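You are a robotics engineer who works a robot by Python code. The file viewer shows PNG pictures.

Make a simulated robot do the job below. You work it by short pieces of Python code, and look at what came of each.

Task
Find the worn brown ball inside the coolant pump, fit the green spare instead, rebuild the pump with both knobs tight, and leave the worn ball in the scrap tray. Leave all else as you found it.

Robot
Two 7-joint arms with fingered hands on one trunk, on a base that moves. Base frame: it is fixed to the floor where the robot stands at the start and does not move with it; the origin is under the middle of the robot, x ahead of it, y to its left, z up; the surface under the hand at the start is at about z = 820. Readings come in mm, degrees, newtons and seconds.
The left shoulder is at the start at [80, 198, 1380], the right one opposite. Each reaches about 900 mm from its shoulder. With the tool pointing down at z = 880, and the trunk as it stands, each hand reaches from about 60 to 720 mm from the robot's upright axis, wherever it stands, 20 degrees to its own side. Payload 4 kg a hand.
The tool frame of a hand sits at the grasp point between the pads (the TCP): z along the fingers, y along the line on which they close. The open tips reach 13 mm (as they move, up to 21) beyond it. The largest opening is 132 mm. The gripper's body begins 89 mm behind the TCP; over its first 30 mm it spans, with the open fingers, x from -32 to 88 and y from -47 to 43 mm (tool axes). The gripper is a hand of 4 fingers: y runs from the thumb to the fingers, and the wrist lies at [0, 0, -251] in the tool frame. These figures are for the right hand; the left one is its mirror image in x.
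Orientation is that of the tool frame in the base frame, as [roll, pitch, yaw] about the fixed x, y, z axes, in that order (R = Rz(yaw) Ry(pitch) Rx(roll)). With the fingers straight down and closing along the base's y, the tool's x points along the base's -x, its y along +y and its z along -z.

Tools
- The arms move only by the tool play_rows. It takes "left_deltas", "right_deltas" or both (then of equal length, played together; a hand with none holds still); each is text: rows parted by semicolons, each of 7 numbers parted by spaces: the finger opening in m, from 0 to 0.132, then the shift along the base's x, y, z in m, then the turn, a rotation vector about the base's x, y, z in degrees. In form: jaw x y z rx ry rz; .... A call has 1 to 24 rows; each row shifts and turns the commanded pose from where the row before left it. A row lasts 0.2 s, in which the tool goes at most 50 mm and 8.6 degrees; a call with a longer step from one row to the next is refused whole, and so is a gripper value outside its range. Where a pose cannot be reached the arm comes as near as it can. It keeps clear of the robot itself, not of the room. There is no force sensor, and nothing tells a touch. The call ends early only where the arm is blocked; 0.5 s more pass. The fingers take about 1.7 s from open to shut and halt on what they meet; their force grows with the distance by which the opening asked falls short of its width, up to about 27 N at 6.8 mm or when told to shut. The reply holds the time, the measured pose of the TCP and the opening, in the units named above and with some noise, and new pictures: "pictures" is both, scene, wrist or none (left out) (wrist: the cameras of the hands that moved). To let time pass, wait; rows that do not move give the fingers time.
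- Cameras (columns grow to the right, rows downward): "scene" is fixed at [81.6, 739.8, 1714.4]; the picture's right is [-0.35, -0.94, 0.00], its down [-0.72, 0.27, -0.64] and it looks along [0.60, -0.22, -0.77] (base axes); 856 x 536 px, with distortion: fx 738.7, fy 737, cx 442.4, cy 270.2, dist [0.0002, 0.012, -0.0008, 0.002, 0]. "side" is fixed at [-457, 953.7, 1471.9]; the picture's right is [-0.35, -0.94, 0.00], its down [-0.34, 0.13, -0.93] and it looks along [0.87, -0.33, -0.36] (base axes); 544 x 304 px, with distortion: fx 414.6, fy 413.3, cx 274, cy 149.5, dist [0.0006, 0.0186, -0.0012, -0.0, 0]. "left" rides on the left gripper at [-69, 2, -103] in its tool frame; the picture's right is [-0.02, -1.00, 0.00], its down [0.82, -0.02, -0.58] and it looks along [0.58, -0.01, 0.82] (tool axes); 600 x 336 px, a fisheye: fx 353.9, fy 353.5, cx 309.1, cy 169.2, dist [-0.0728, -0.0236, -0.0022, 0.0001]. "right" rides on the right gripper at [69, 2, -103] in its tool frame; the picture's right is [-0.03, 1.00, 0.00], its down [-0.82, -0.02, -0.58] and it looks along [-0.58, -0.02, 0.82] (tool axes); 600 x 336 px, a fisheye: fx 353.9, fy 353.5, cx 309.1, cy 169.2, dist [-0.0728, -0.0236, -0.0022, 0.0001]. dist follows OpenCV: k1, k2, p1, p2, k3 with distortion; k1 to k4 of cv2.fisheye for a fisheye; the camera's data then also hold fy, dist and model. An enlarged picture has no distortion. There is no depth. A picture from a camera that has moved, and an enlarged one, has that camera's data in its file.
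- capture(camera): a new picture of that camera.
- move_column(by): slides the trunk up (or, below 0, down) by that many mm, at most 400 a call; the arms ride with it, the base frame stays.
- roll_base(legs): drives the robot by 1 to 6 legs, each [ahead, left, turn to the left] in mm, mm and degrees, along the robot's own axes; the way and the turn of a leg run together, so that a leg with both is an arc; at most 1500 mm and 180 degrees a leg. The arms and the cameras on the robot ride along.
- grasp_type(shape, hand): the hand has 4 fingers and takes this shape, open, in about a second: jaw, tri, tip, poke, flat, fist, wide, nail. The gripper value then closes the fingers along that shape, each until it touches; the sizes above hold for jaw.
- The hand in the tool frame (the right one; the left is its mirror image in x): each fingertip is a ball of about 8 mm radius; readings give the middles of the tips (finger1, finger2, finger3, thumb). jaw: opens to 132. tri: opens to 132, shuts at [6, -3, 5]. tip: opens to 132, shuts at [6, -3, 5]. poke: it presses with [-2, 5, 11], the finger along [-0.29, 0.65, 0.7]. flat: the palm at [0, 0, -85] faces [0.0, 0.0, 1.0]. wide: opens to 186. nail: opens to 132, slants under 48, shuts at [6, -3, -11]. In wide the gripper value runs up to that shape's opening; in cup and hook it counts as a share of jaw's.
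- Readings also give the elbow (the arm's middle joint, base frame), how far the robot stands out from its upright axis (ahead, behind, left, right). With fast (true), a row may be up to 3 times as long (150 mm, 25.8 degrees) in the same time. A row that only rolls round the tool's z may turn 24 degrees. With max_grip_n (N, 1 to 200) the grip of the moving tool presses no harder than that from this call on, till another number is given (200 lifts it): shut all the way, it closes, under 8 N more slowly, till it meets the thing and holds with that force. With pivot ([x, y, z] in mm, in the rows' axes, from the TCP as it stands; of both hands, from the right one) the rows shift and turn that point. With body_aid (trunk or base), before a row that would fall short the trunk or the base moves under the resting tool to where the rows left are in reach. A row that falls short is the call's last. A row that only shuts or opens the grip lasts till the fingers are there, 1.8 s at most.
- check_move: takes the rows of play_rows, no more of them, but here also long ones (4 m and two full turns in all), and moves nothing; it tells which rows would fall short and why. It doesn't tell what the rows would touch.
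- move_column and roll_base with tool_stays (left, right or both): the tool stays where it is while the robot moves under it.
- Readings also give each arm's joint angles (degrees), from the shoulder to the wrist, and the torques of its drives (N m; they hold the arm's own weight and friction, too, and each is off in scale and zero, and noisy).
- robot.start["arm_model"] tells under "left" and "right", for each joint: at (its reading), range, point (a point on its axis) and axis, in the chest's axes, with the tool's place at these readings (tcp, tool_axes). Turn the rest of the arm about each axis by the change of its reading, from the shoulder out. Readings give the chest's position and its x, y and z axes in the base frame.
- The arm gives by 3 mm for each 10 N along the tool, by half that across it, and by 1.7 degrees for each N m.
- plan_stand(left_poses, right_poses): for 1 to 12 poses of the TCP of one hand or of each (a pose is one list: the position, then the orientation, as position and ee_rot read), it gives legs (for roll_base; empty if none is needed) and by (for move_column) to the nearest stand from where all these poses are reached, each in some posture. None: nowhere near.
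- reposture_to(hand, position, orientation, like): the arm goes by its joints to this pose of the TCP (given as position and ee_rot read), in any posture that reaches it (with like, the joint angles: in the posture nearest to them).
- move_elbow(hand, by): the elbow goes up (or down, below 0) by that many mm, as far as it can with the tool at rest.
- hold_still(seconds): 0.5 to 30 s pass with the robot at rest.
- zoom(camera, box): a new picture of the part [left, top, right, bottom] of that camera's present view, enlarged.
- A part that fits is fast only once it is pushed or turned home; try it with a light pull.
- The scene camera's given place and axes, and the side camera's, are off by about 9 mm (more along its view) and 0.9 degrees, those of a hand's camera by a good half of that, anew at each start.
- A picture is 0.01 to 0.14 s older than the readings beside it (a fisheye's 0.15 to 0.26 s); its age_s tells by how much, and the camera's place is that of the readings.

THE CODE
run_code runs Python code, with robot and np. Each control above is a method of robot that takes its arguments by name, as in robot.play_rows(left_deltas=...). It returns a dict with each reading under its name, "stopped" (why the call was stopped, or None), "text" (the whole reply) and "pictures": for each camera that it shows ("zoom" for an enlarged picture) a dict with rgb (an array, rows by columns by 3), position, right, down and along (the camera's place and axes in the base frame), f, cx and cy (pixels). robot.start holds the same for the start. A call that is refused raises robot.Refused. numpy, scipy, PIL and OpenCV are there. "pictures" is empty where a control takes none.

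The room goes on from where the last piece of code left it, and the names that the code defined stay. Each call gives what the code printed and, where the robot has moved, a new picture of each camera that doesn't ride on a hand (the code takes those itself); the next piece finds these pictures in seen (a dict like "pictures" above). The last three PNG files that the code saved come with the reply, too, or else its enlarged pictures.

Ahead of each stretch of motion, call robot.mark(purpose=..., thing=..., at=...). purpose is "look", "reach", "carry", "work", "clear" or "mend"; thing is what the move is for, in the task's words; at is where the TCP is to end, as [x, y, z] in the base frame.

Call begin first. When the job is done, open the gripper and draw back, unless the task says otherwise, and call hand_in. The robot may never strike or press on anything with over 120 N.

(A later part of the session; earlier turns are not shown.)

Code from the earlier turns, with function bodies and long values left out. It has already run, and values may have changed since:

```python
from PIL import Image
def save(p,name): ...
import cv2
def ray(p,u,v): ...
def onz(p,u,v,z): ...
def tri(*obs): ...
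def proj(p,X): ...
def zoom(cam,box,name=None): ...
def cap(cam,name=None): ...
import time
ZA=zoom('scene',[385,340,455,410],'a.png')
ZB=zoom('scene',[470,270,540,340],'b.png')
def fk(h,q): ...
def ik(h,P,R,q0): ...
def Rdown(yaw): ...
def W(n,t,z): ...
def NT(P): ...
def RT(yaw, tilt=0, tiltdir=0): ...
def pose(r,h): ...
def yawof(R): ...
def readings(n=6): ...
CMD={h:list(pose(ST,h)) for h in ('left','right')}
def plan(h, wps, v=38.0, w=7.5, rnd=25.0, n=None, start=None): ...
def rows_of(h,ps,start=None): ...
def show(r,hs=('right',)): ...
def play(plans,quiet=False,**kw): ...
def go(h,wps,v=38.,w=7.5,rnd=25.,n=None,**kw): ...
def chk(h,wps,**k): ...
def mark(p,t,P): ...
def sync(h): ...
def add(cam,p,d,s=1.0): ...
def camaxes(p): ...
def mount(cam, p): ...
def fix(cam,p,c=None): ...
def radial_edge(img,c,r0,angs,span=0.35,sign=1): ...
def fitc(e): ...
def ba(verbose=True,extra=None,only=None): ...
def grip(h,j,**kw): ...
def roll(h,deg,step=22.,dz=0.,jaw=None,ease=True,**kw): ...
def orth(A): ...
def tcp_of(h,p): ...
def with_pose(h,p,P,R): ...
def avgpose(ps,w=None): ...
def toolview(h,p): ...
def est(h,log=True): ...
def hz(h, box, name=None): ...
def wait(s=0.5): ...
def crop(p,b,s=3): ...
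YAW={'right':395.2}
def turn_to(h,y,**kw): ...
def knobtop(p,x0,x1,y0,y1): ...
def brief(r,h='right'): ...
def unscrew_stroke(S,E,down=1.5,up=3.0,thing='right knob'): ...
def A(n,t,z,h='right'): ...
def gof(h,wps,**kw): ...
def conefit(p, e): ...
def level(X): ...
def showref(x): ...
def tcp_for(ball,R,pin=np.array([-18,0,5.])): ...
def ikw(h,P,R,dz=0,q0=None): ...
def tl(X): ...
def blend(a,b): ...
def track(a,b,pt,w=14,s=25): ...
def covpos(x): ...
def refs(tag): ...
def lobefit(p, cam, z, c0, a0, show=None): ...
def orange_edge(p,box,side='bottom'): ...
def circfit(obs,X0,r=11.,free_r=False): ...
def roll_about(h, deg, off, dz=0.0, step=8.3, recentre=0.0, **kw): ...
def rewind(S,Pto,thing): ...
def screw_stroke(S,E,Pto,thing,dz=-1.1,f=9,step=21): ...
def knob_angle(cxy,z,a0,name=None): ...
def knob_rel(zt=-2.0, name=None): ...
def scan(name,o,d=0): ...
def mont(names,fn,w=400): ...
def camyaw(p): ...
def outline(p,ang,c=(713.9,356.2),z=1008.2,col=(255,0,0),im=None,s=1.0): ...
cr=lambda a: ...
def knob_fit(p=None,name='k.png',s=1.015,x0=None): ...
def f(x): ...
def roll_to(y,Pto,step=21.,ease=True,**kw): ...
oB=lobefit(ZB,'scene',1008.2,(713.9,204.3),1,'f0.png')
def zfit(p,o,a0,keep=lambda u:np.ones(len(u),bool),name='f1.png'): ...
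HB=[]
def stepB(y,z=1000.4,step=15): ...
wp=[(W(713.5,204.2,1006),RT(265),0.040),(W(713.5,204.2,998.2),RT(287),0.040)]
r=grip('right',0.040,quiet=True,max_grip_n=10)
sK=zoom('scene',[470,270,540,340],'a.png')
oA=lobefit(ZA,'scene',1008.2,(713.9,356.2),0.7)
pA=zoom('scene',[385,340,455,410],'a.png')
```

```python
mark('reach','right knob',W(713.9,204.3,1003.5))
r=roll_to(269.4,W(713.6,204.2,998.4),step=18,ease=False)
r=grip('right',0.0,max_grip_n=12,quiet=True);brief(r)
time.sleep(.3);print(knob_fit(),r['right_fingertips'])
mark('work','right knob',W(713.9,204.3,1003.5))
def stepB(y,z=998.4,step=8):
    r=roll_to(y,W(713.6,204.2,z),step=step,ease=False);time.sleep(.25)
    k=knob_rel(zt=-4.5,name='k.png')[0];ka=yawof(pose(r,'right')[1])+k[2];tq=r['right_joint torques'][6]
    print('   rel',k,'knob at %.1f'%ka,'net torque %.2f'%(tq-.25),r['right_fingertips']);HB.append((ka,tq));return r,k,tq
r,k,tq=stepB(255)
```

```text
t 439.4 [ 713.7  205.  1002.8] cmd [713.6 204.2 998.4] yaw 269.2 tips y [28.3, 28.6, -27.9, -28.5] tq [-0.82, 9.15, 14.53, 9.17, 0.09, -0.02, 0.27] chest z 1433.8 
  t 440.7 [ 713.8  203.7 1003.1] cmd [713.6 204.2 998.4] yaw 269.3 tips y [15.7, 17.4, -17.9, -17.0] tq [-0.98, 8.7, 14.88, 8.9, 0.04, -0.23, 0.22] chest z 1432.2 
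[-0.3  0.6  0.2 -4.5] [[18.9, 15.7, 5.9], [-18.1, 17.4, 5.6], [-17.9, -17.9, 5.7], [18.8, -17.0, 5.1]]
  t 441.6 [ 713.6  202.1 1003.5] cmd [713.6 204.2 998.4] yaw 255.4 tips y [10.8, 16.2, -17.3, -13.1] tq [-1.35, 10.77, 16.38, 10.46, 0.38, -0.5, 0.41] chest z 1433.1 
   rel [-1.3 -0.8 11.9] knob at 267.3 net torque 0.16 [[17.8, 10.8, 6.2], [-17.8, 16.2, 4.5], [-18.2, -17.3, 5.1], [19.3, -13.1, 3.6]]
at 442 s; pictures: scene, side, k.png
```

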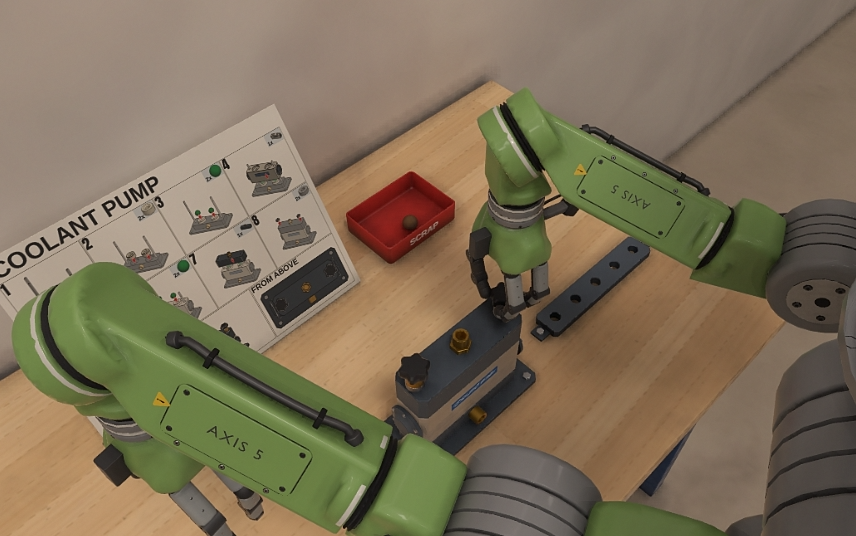

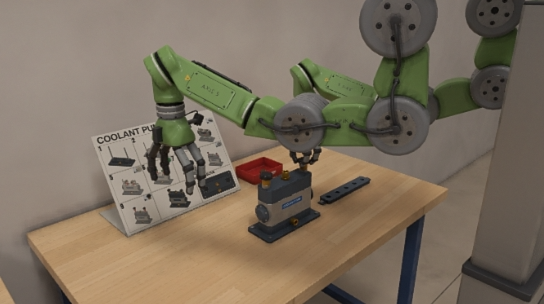

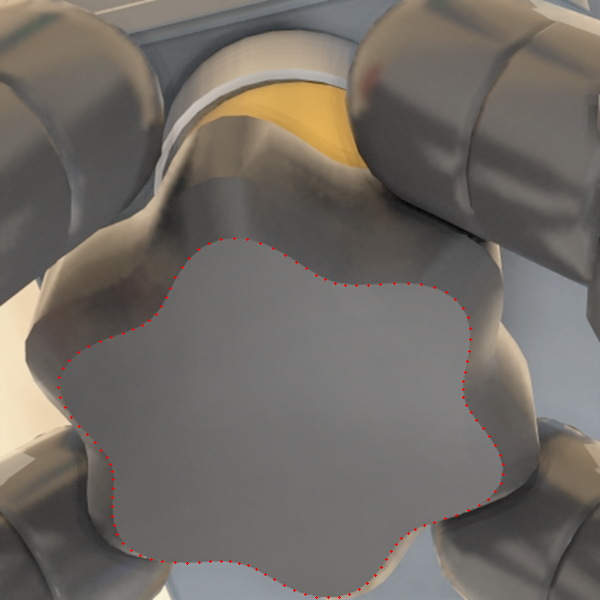

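```python
for y in [246,237,228,219]:
    r,k,tq=stepB(y,step=9)
    if tq>1.0 or abs(k[2])>21 or r['stopped'] or min(abs(t[1]) for t in r['right_fingertips'])<4: break
```

```text
t 442.2 [ 713.3  202.1 1003.4] cmd [713.6 204.2 998.4] yaw 246.8 tips y [10.8, 16.2, -17.3, -13.1] tq [-1.14, 11.07, 16.2, 9.94, 0.31, -0.49, 0.66] chest z 1433.1 
   rel [-2.1 -0.6 13.9] knob at 260.7 net torque 0.41 [[17.8, 10.8, 6.2], [-17.8, 16.2, 4.5], [-18.2, -17.3, 5.1], [19.3, -13.1, 3.6]]
  t 442.8 [ 713.2  202.3 1003.4] cmd [713.6 204.2 998.4] yaw 237.7 tips y [10.8, 16.2, -17.3, -13.1] tq [-1.06, 10.61, 15.39, 10.29, 0.09, -0.31, 0.69] chest z 1431.5 
   rel [-2.2 -0.6 14.2] knob at 251.9 net torque 0.44 [[17.8, 10.8, 6.2], [-17.8, 16.2, 4.5], [-18.2, -17.3, 5.1], [19.3, -13.1, 3.6]]
  t 443.4 [ 712.7  202.9 1003.2] cmd [713.6 204.2 998.4] yaw 228.7 tips y [10.8, 16.2, -17.3, -13.1] tq [-0.56, 11.83, 15.97, 10.42, 0.18, -0.66, 0.79] chest z 1433.1 
   rel [-2.3 -0.5 14.8] knob at 243.5 net torque 0.54 [[17.8, 10.8, 6.2], [-17.8, 16.2, 4.5], [-18.2, -17.3, 5.1], [19.3, -13.1, 3.6]]
  t 443.9 [ 712.5  202.9 1003.1] cmd [713.6 204.2 998.4] yaw 219.9 tips y [9.6, 16.2, -17.3, -13.1] tq [-0.02, 11.18, 15.29, 10.0, -0.38, -0.73, 0.88] chest z 1433.1 
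   rel [-2.3 -0.5 15.4] knob at 235.3 net torque 0.63 [[18.2, 9.6, 6.2], [-17.8, 16.2, 4.5], [-18.2, -17.3, 5.1], [19.3, -13.1, 3.6]]
at 444 s; pictures: scene, side, k.png
```

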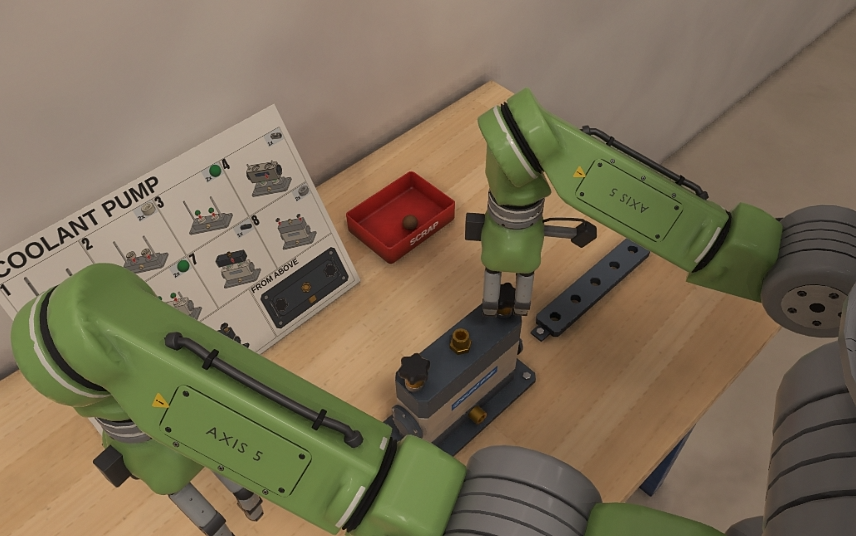

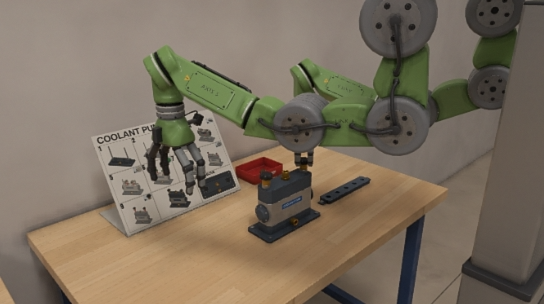

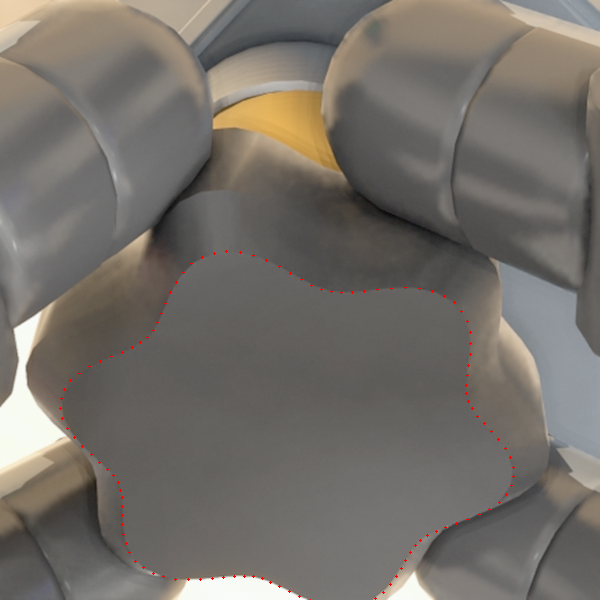

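```python
for y in [210,201]:
    r,k,tq=stepB(y,step=9)
    if tq>1.15 or abs(k[2])>21 or r['stopped'] or min(abs(t[1]) for t in r['right_fingertips'])<4: break
```

```text
t 444.5 [ 712.4  203.2 1003. ] cmd [713.6 204.2 998.4] yaw 211.2 tips y [9.6, 16.2, -17.3, -13.1] tq [0.21, 10.53, 14.32, 9.43, -0.41, -0.6, 0.87] chest z 1433.1 
   rel [-2.4 -0.6 15.7] knob at 226.9 net torque 0.62 [[18.2, 9.6, 6.2], [-17.8, 16.2, 4.5], [-18.2, -17.3, 5.1], [19.3, -13.1, 3.6]]
  t 445.0 [ 711.6  203.4 1003.2] cmd [713.6 204.2 998.4] yaw 202.4 tips y [9.6, 16.2, -17.3, -13.1] tq [0.33, 11.43, 15.86, 9.77, -0.51, -0.74, 0.94] chest z 1433.0 
   rel [-2.6 -0.7 16.3] knob at 218.7 net torque 0.69 [[18.2, 9.6, 6.2], [-17.8, 16.2, 4.5], [-18.2, -17.3, 5.1], [19.3, -13.1, 3.6]]
at 445 s; pictures: scene, side, k.png
```

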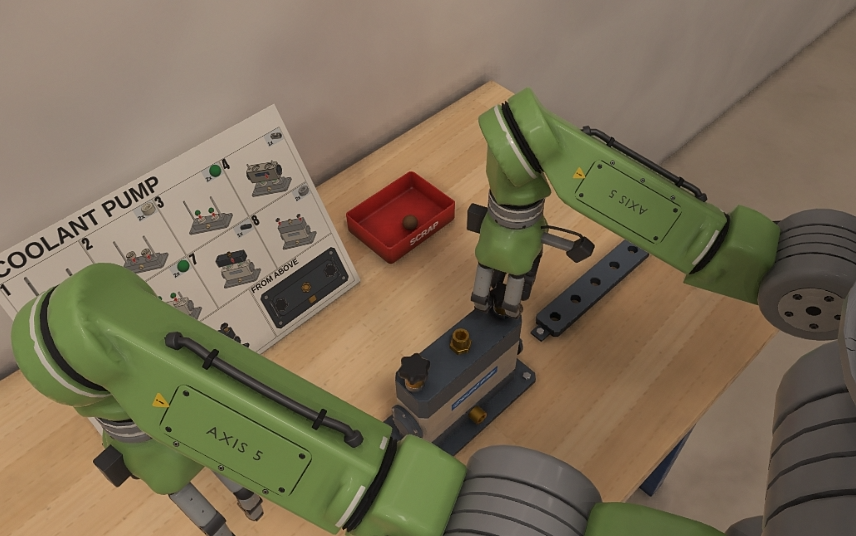

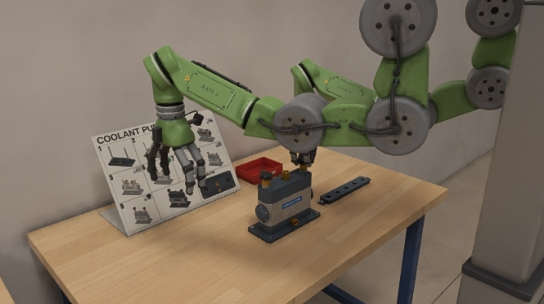

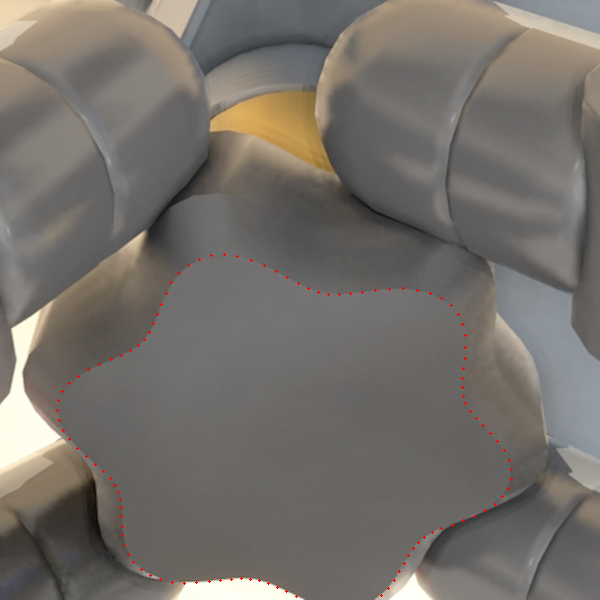

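```python
r,k,tq=stepB(193,step=9)
mark('clear','right knob',W(713.9,204.3,1035))
brief(grip('right',0.042,quiet=True))
mark('reach','left knob',W(713.4,356.2,1003.5))
wps=[(W(713.6,208,1032),RT(192),0.042),(W(713.4,352,1032),RT(187),0.042),(W(713.4,355.6,1010),RT(186),0.041),(W(713.4,355.6,997.5),RT(186),0.040)]
r=go('right',wps,v=30,rnd=10);YAW['right']=186
time.sleep(.3);print(knob_rel(zt=-4)[0],knob_fit())
sK=zoom('scene',[470,270,540,340],'a.png')
np.set_printoptions(precision=3);print('B',zfit(sK,oB,30));np.set_printoptions(precision=1)
```

```text
t 445.5 [ 711.5  203.7 1003.1] cmd [713.6 204.2 998.4] yaw 194.5 tips y [9.6, 16.2, -17.3, -13.1] tq [0.36, 11.19, 15.45, 10.27, -0.46, -0.43, 1.04] chest z 1433.0 
   rel [-2.4 -0.7 17. ] knob at 211.5 net torque 0.79 [[18.2, 9.6, 6.2], [-17.8, 16.2, 4.5], [-18.2, -17.3, 5.1], [19.3, -13.1, 3.6]]
  t 447.1 [ 712.3  204.1 1002.2] cmd [713.6 204.2 998.4] yaw 193.2 tips y [29.6, 29.1, -29.0, -29.3] tq [-0.5, 8.94, 13.85, 8.12, 0.18, -0.05, 0.28] chest z 1433.1 
right t 450.2 NT [ 714.2  355.5 1004.2] yaw 186.2 err [ 0.8 -0.1  6.7] [-0.1  0.2  0.2] open 39.7 stopped None
   tips [[18.1, 27.9, 5.5], [-18.1, 26.9, 4.9], [-17.8, -28.1, 5.2], [19.2, -28.0, 5.3]] q [-38.6, 18.1, 34.0, 56.2, 127.0, 138.9, 69.6] tq [-0.96, 12.2, 14.2, 8.25, 0.03, 0.15, 0.24]
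[-2.1 -1.2  1.3] [ 0.4 -0.6  0.7 -7. ]
B [-0.11  32.612]
at 450 s; pictures: scene, side, k.png, a.png, f1.png
```

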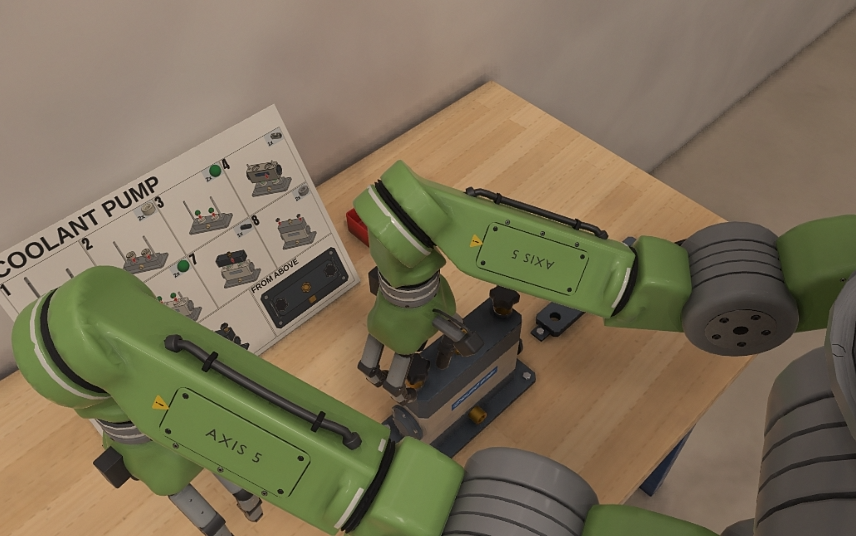

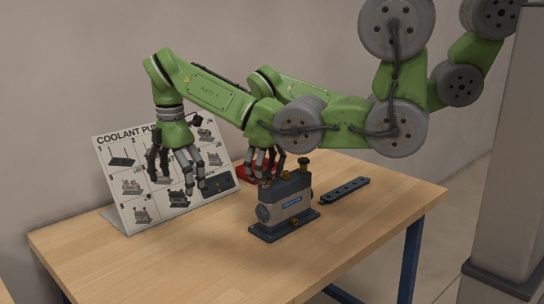

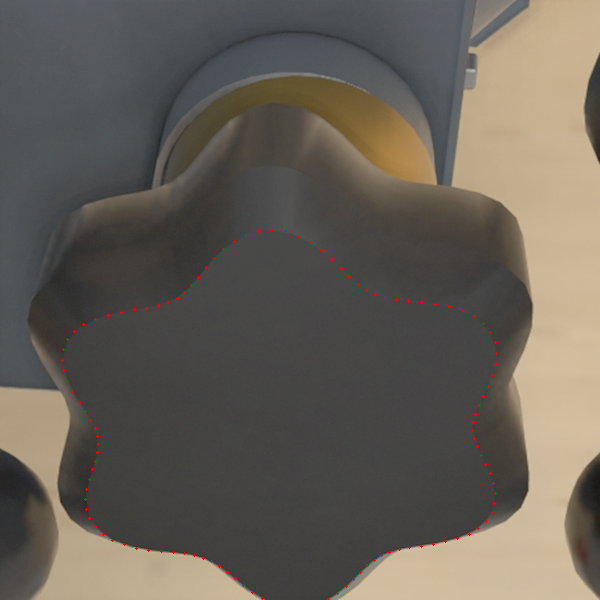

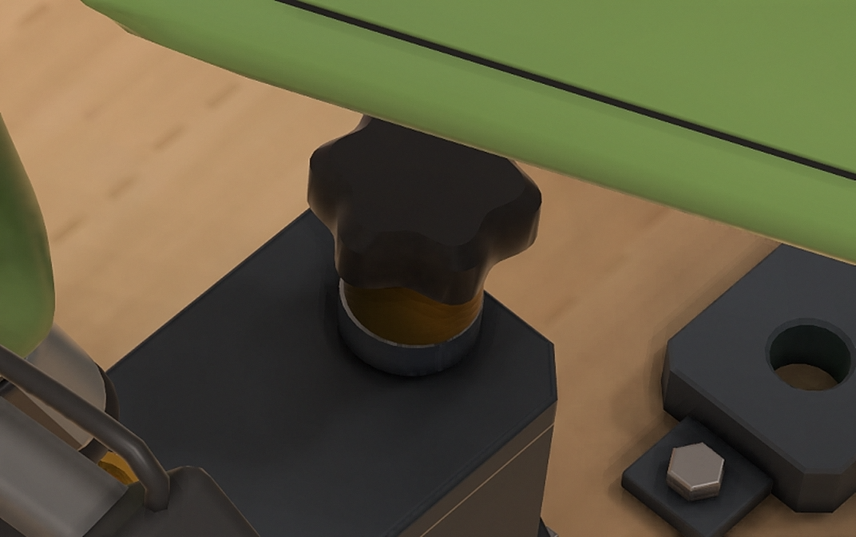

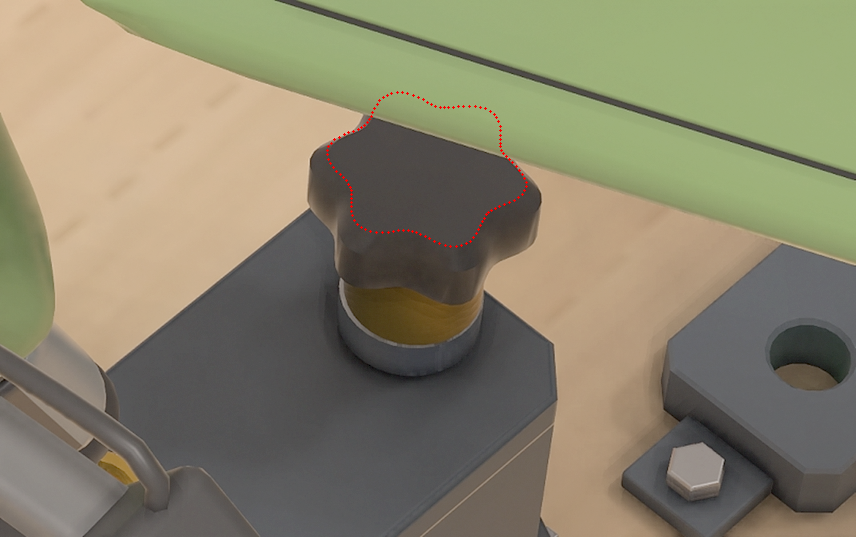

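```python
r=grip('right',0.0,max_grip_n=12,quiet=True);brief(r)
mark('work','left knob',W(713.4,356.2,1003.5))
def stepA(y,step=9):
    r=roll_to(y,CMD['right'][0].copy(),step=step,ease=False);time.sleep(.25)
    k=knob_rel(zt=-5.5,name='k.png')[0];ka=yawof(pose(r,'right')[1])+k[2];tq=r['right_joint torques'][6]
    print('   rel',k,'knob at %.1f'%ka,'net torque %.2f'%(tq-.25),r['right_fingertips']);return r,k,tq
for y in [172,166]:
    r,k,tq=stepA(y)
    if tq>0.85 or r['stopped'] or min(abs(t[1]) for t in r['right_fingertips'])<5: break
```

```text
t 451.5 [ 714.6  355.4 1003.9] cmd [713.4 355.6 997.5] yaw 186.2 tips y [20.0, 17.5, -13.4, -17.2] tq [-1.07, 12.25, 14.52, 8.98, 0.29, 0.37, 0.31] chest z 1429.2 
  t 452.4 [ 714.7  355.4 1001.4] cmd [713.4 355.6 997.5] yaw 171.9 tips y [14.6, 12.3, -4.8, -14.6] tq [-1.77, 12.92, 15.43, 9.46, 0.5, 0.65, 0.22] chest z 1428.6 
   rel [ 0.4  0.2 13. ] knob at 184.9 net torque -0.03 [[18.0, 14.6, 3.1], [-18.3, 12.3, 3.3], [-18.5, -4.8, 3.4], [18.7, -14.6, 3.7]]
at 452 s; pictures: scene, side, k.png
```

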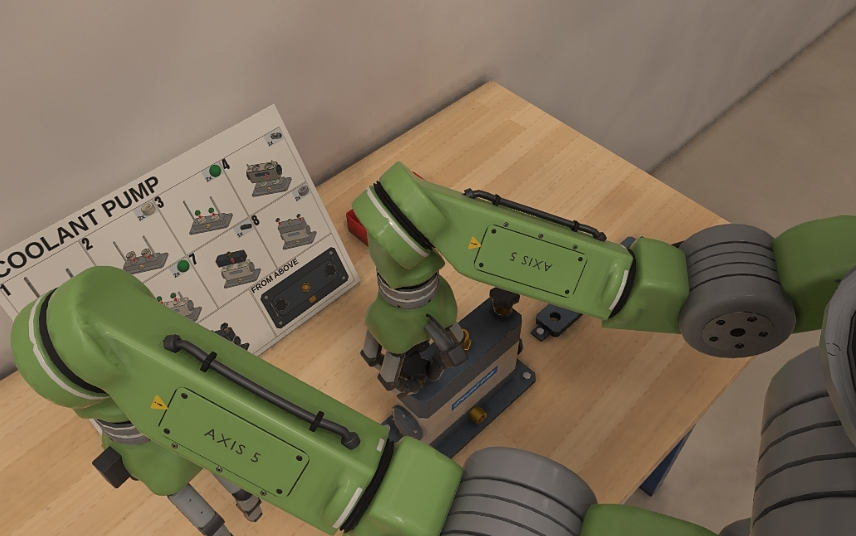

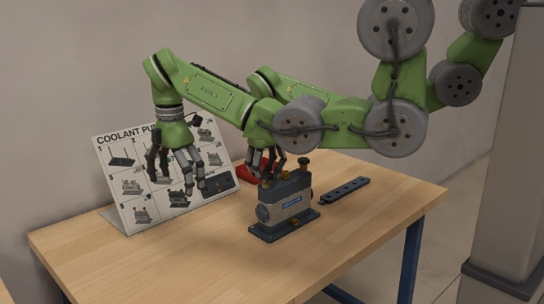

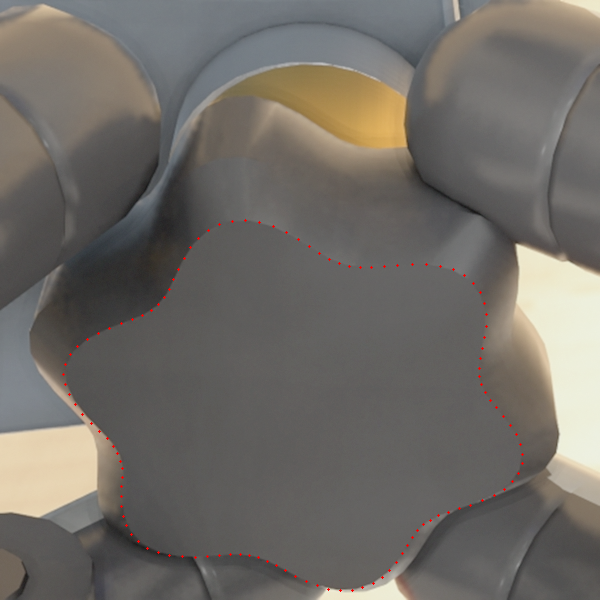

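```python
for y in [165,160]:
    r,k,tq=stepA(y)
    if tq>0.8 or r['stopped'] or min(abs(t[1]) for t in r['right_fingertips'])<2: break
```

```text
t 453.1 [ 714.7  355.2 1001. ] cmd [713.4 355.6 997.5] yaw 165.2 tips y [11.7, 9.0, -1.3, -10.9] tq [-0.84, 12.85, 15.67, 9.79, 0.1, 0.29, 0.36] chest z 1428.6 
   rel [ 0.3  0.4 19.6] knob at 184.8 net torque 0.11 [[17.3, 11.7, 3.1], [-18.2, 9.0, 2.9], [-18.3, -1.3, 2.5], [19.3, -10.9, 3.4]]
at 453 s; pictures: scene, side, k.png
```

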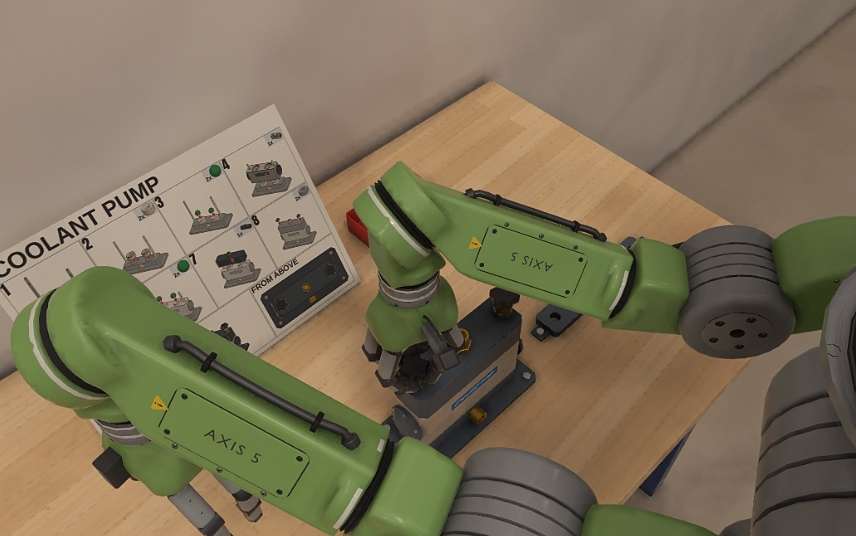

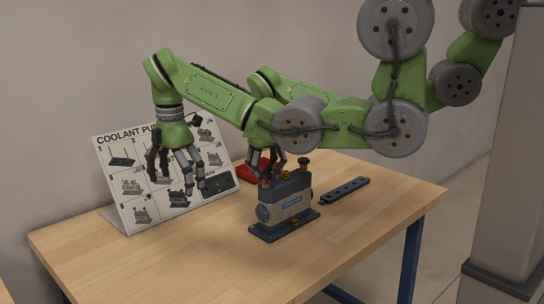

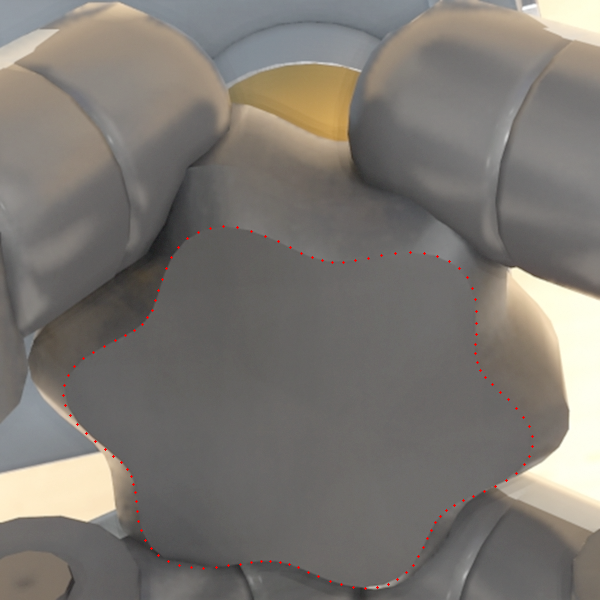

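```python
r,k,tq=stepA(158)
hz('right',[200,60,420,280],'h.png');
```

```text
t 453.8 [ 715.1  356.6 1002.4] cmd [713.4 355.6 997.5] yaw 159.0 tips y [10.7, 10.1, 0.9, -9.6] tq [0.01, 10.79, 12.61, 7.47, -0.85, -0.01, 0.79] chest z 1428.4 
   rel [-0.1 -0.2 26.1] knob at 185.1 net torque 0.54 [[18.6, 10.7, 2.3], [-18.5, 10.1, 1.7], [-18.2, 0.9, 1.9], [21.6, -9.6, 2.3]]
at 454 s; pictures: scene, side, k.png, h.png
```

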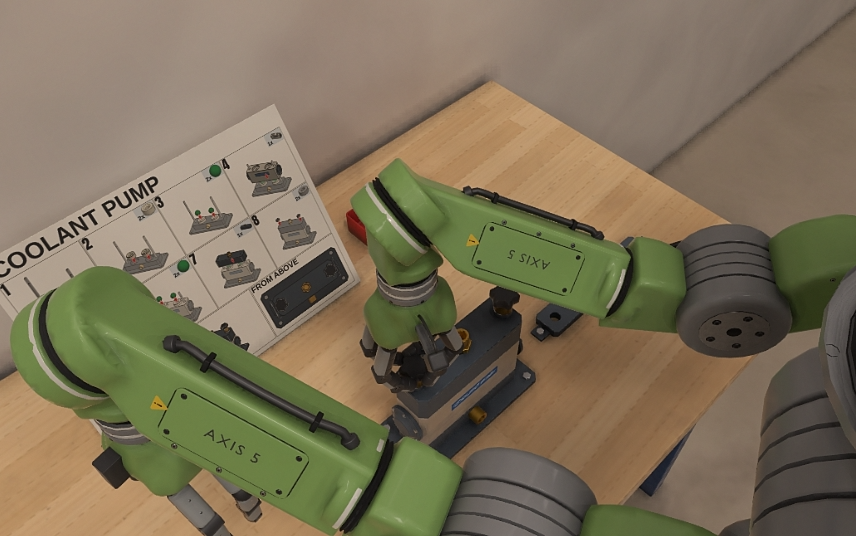

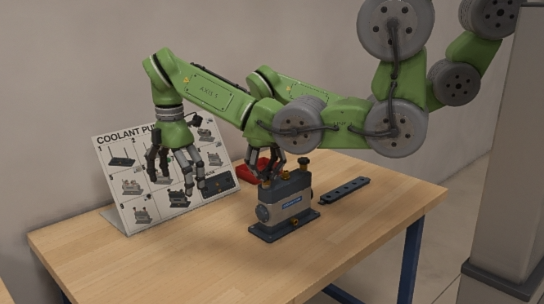

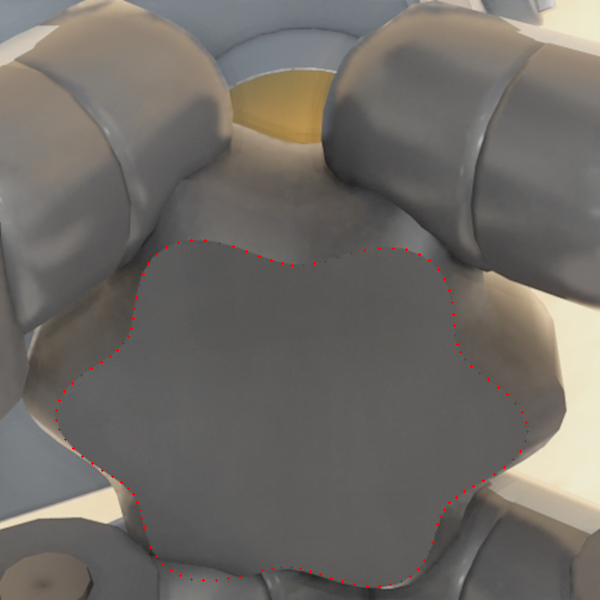

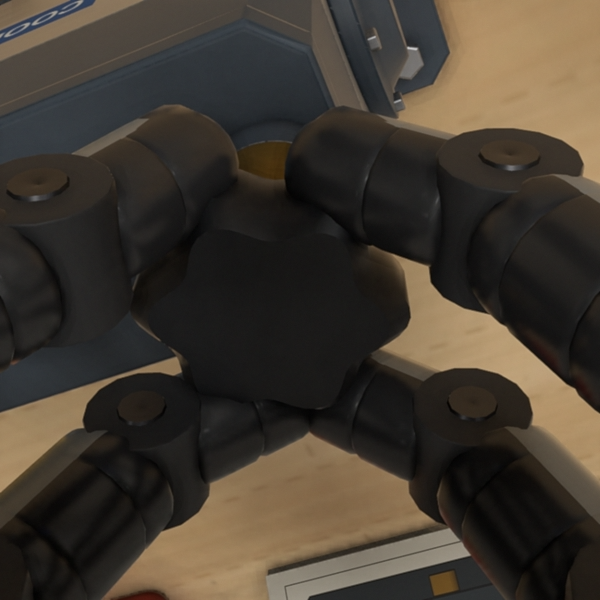

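```python
mark('clear','left knob',W(650,120,1090))
brief(grip('right',0.048,quiet=True))
wps=[(W(713,355,1045),RT(160),0.055),(W(690,290,1080),RT(165),0.07),(W(650,120,1085),RT(175),0.09)]
chk('right',wps)
r=go('right',wps);YAW['right']=175
pA=zoom('scene',[385,340,455,410],'a.png');sK=zoom('scene',[470,270,540,340],'b.png')
np.set_printoptions(precision=3);print('A',zfit(pA,oA,7,name='f2.png'),'B',zfit(sK,oB,30));np.set_printoptions(precision=1)
zoom('scene',[330,150,680,470],'o1.png');zoom('side',[225,140,385,255],'o2.png');zoom('scene',[335,160,465,275],'o3.png');
```

```text
t 455.2 [ 713.7  355.5 1003.5] cmd [713.4 355.6 997.5] yaw 157.8 tips y [31.6, 32.1, -32.4, -32.0] tq [-1.48, 12.07, 14.17, 9.12, 0.05, 0.13, 0.19] chest z 1428.9 
every row is in reach
right fingertips at the last pose, as now bent (base frame): [[523.0, 392.0, 1084.0], [558.0, 403.0, 1084.0], [578.0, 342.0, 1084.0], [543.0, 331.0, 1084.0]]
right t 457.8 NT [ 651.   121.3 1087.4] yaw 174.8 err [1.  1.3 2.4] [ 0.2  0.1 -0.2] open 87.8 stopped None
   tips [[18.6, 53.0, 4.8], [-17.2, 52.6, 5.5], [-17.9, -53.0, 6.3], [19.4, -52.4, 5.8]] q [-13.8, -38.7, 95.1, 61.3, 107.6, 162.2, 36.8] tq [-1.45, 4.72, 14.52, 7.95, 0.01, 0.0, 0.27]
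A [-0.165  3.069] B [-0.166 32.519]
at 458 s; pictures: scene, side, o1.png, o2.png, o3.png
```

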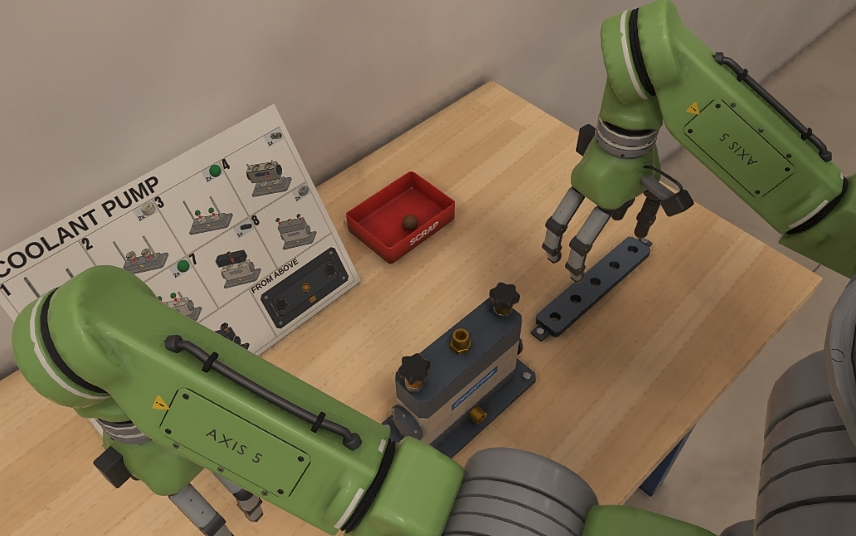

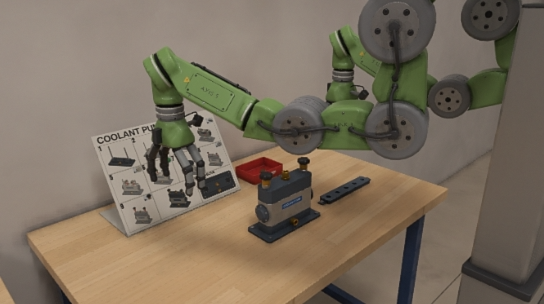

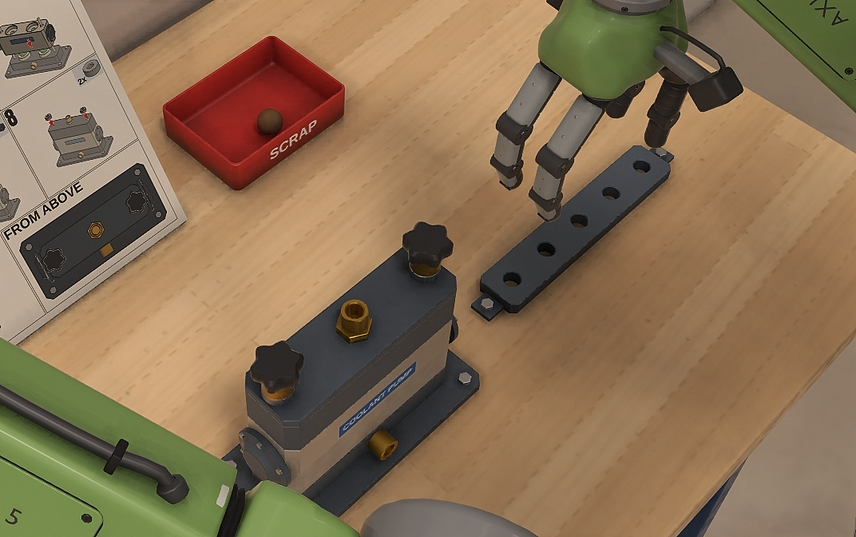

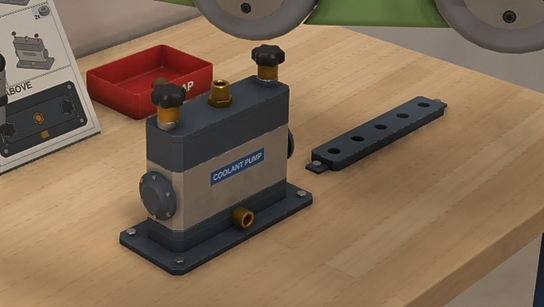

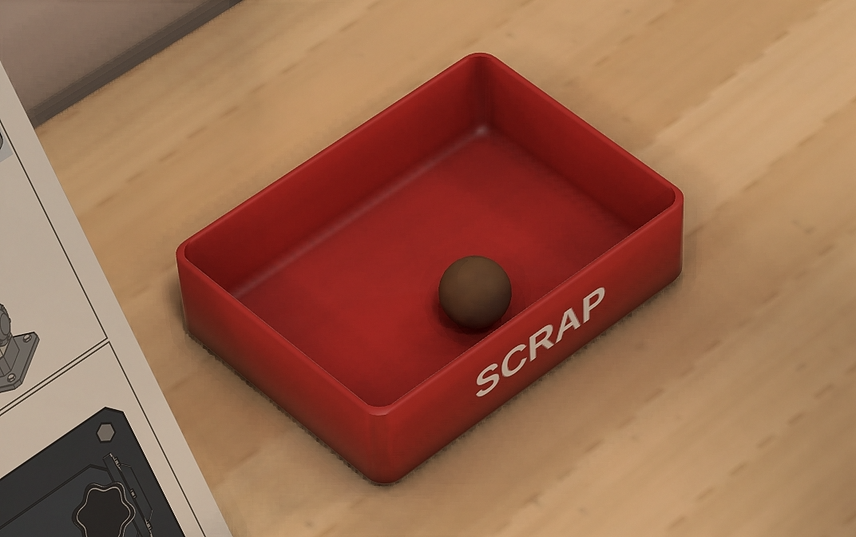

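```python
s1=cap('scene') if False else seen['scene'];d1=seen['side']
s0=robot.start['pictures']['scene']['rgb'];d0=robot.start['pictures']['side']['rgb']
Image.fromarray(np.vstack([s0,s1['rgb']])).save('c1.png')
Image.fromarray(cv2.resize(np.vstack([d0[100:280,60:420],d1['rgb'][100:280,60:420]]),None,fx=2.5,fy=2.5,interpolation=cv2.INTER_CUBIC)).save('c2.png')
zoom('side',[243,152,323,247],'c3.png');
```

```text
at 458 s; pictures: c1.png, c2.png, c3.png
```

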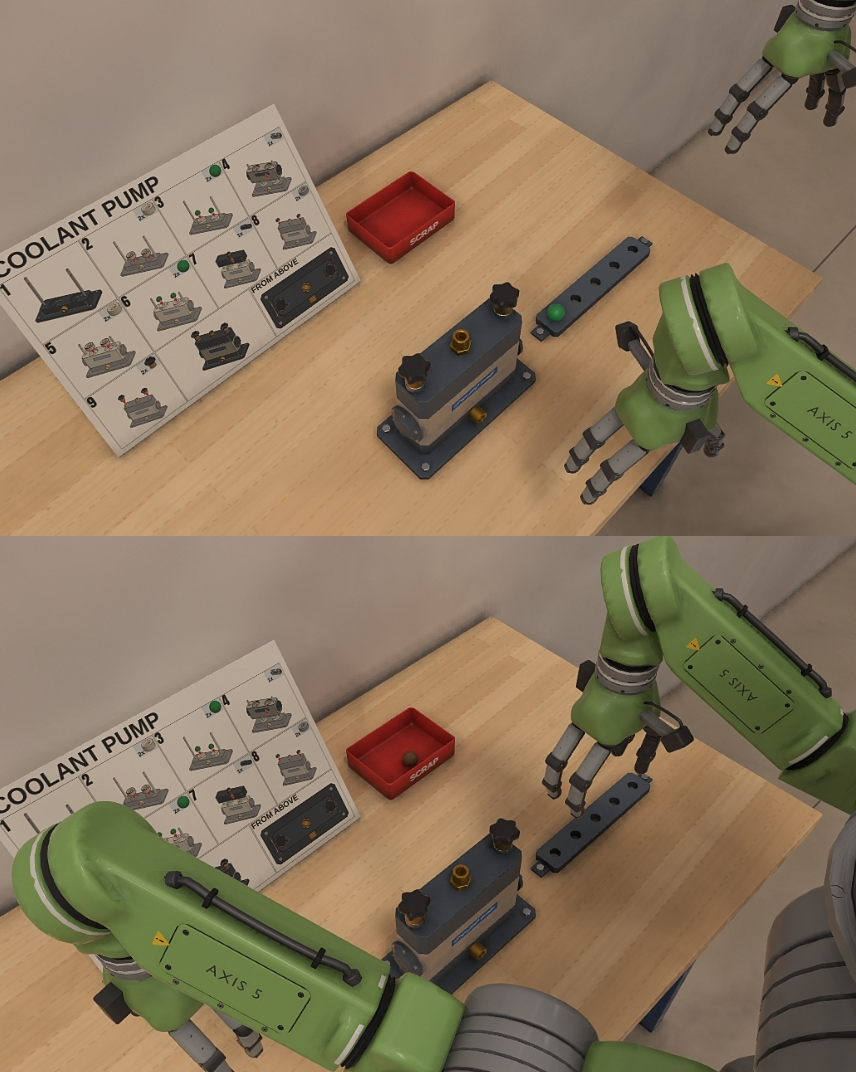

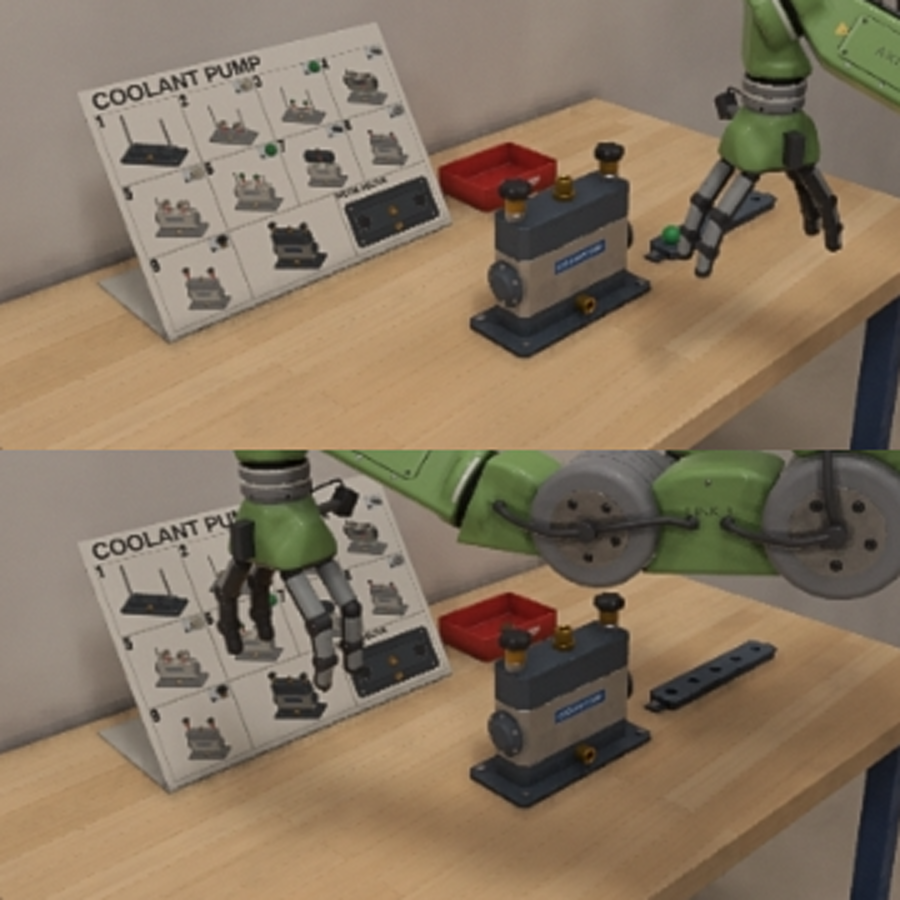

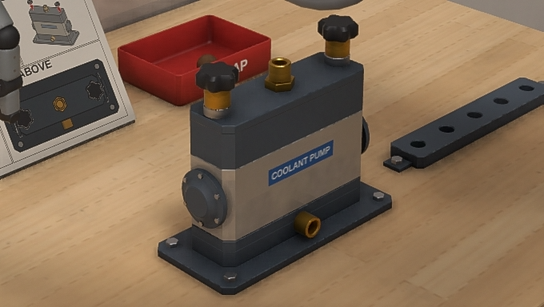

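Request:
hand_in()

```text
Handed in.
```

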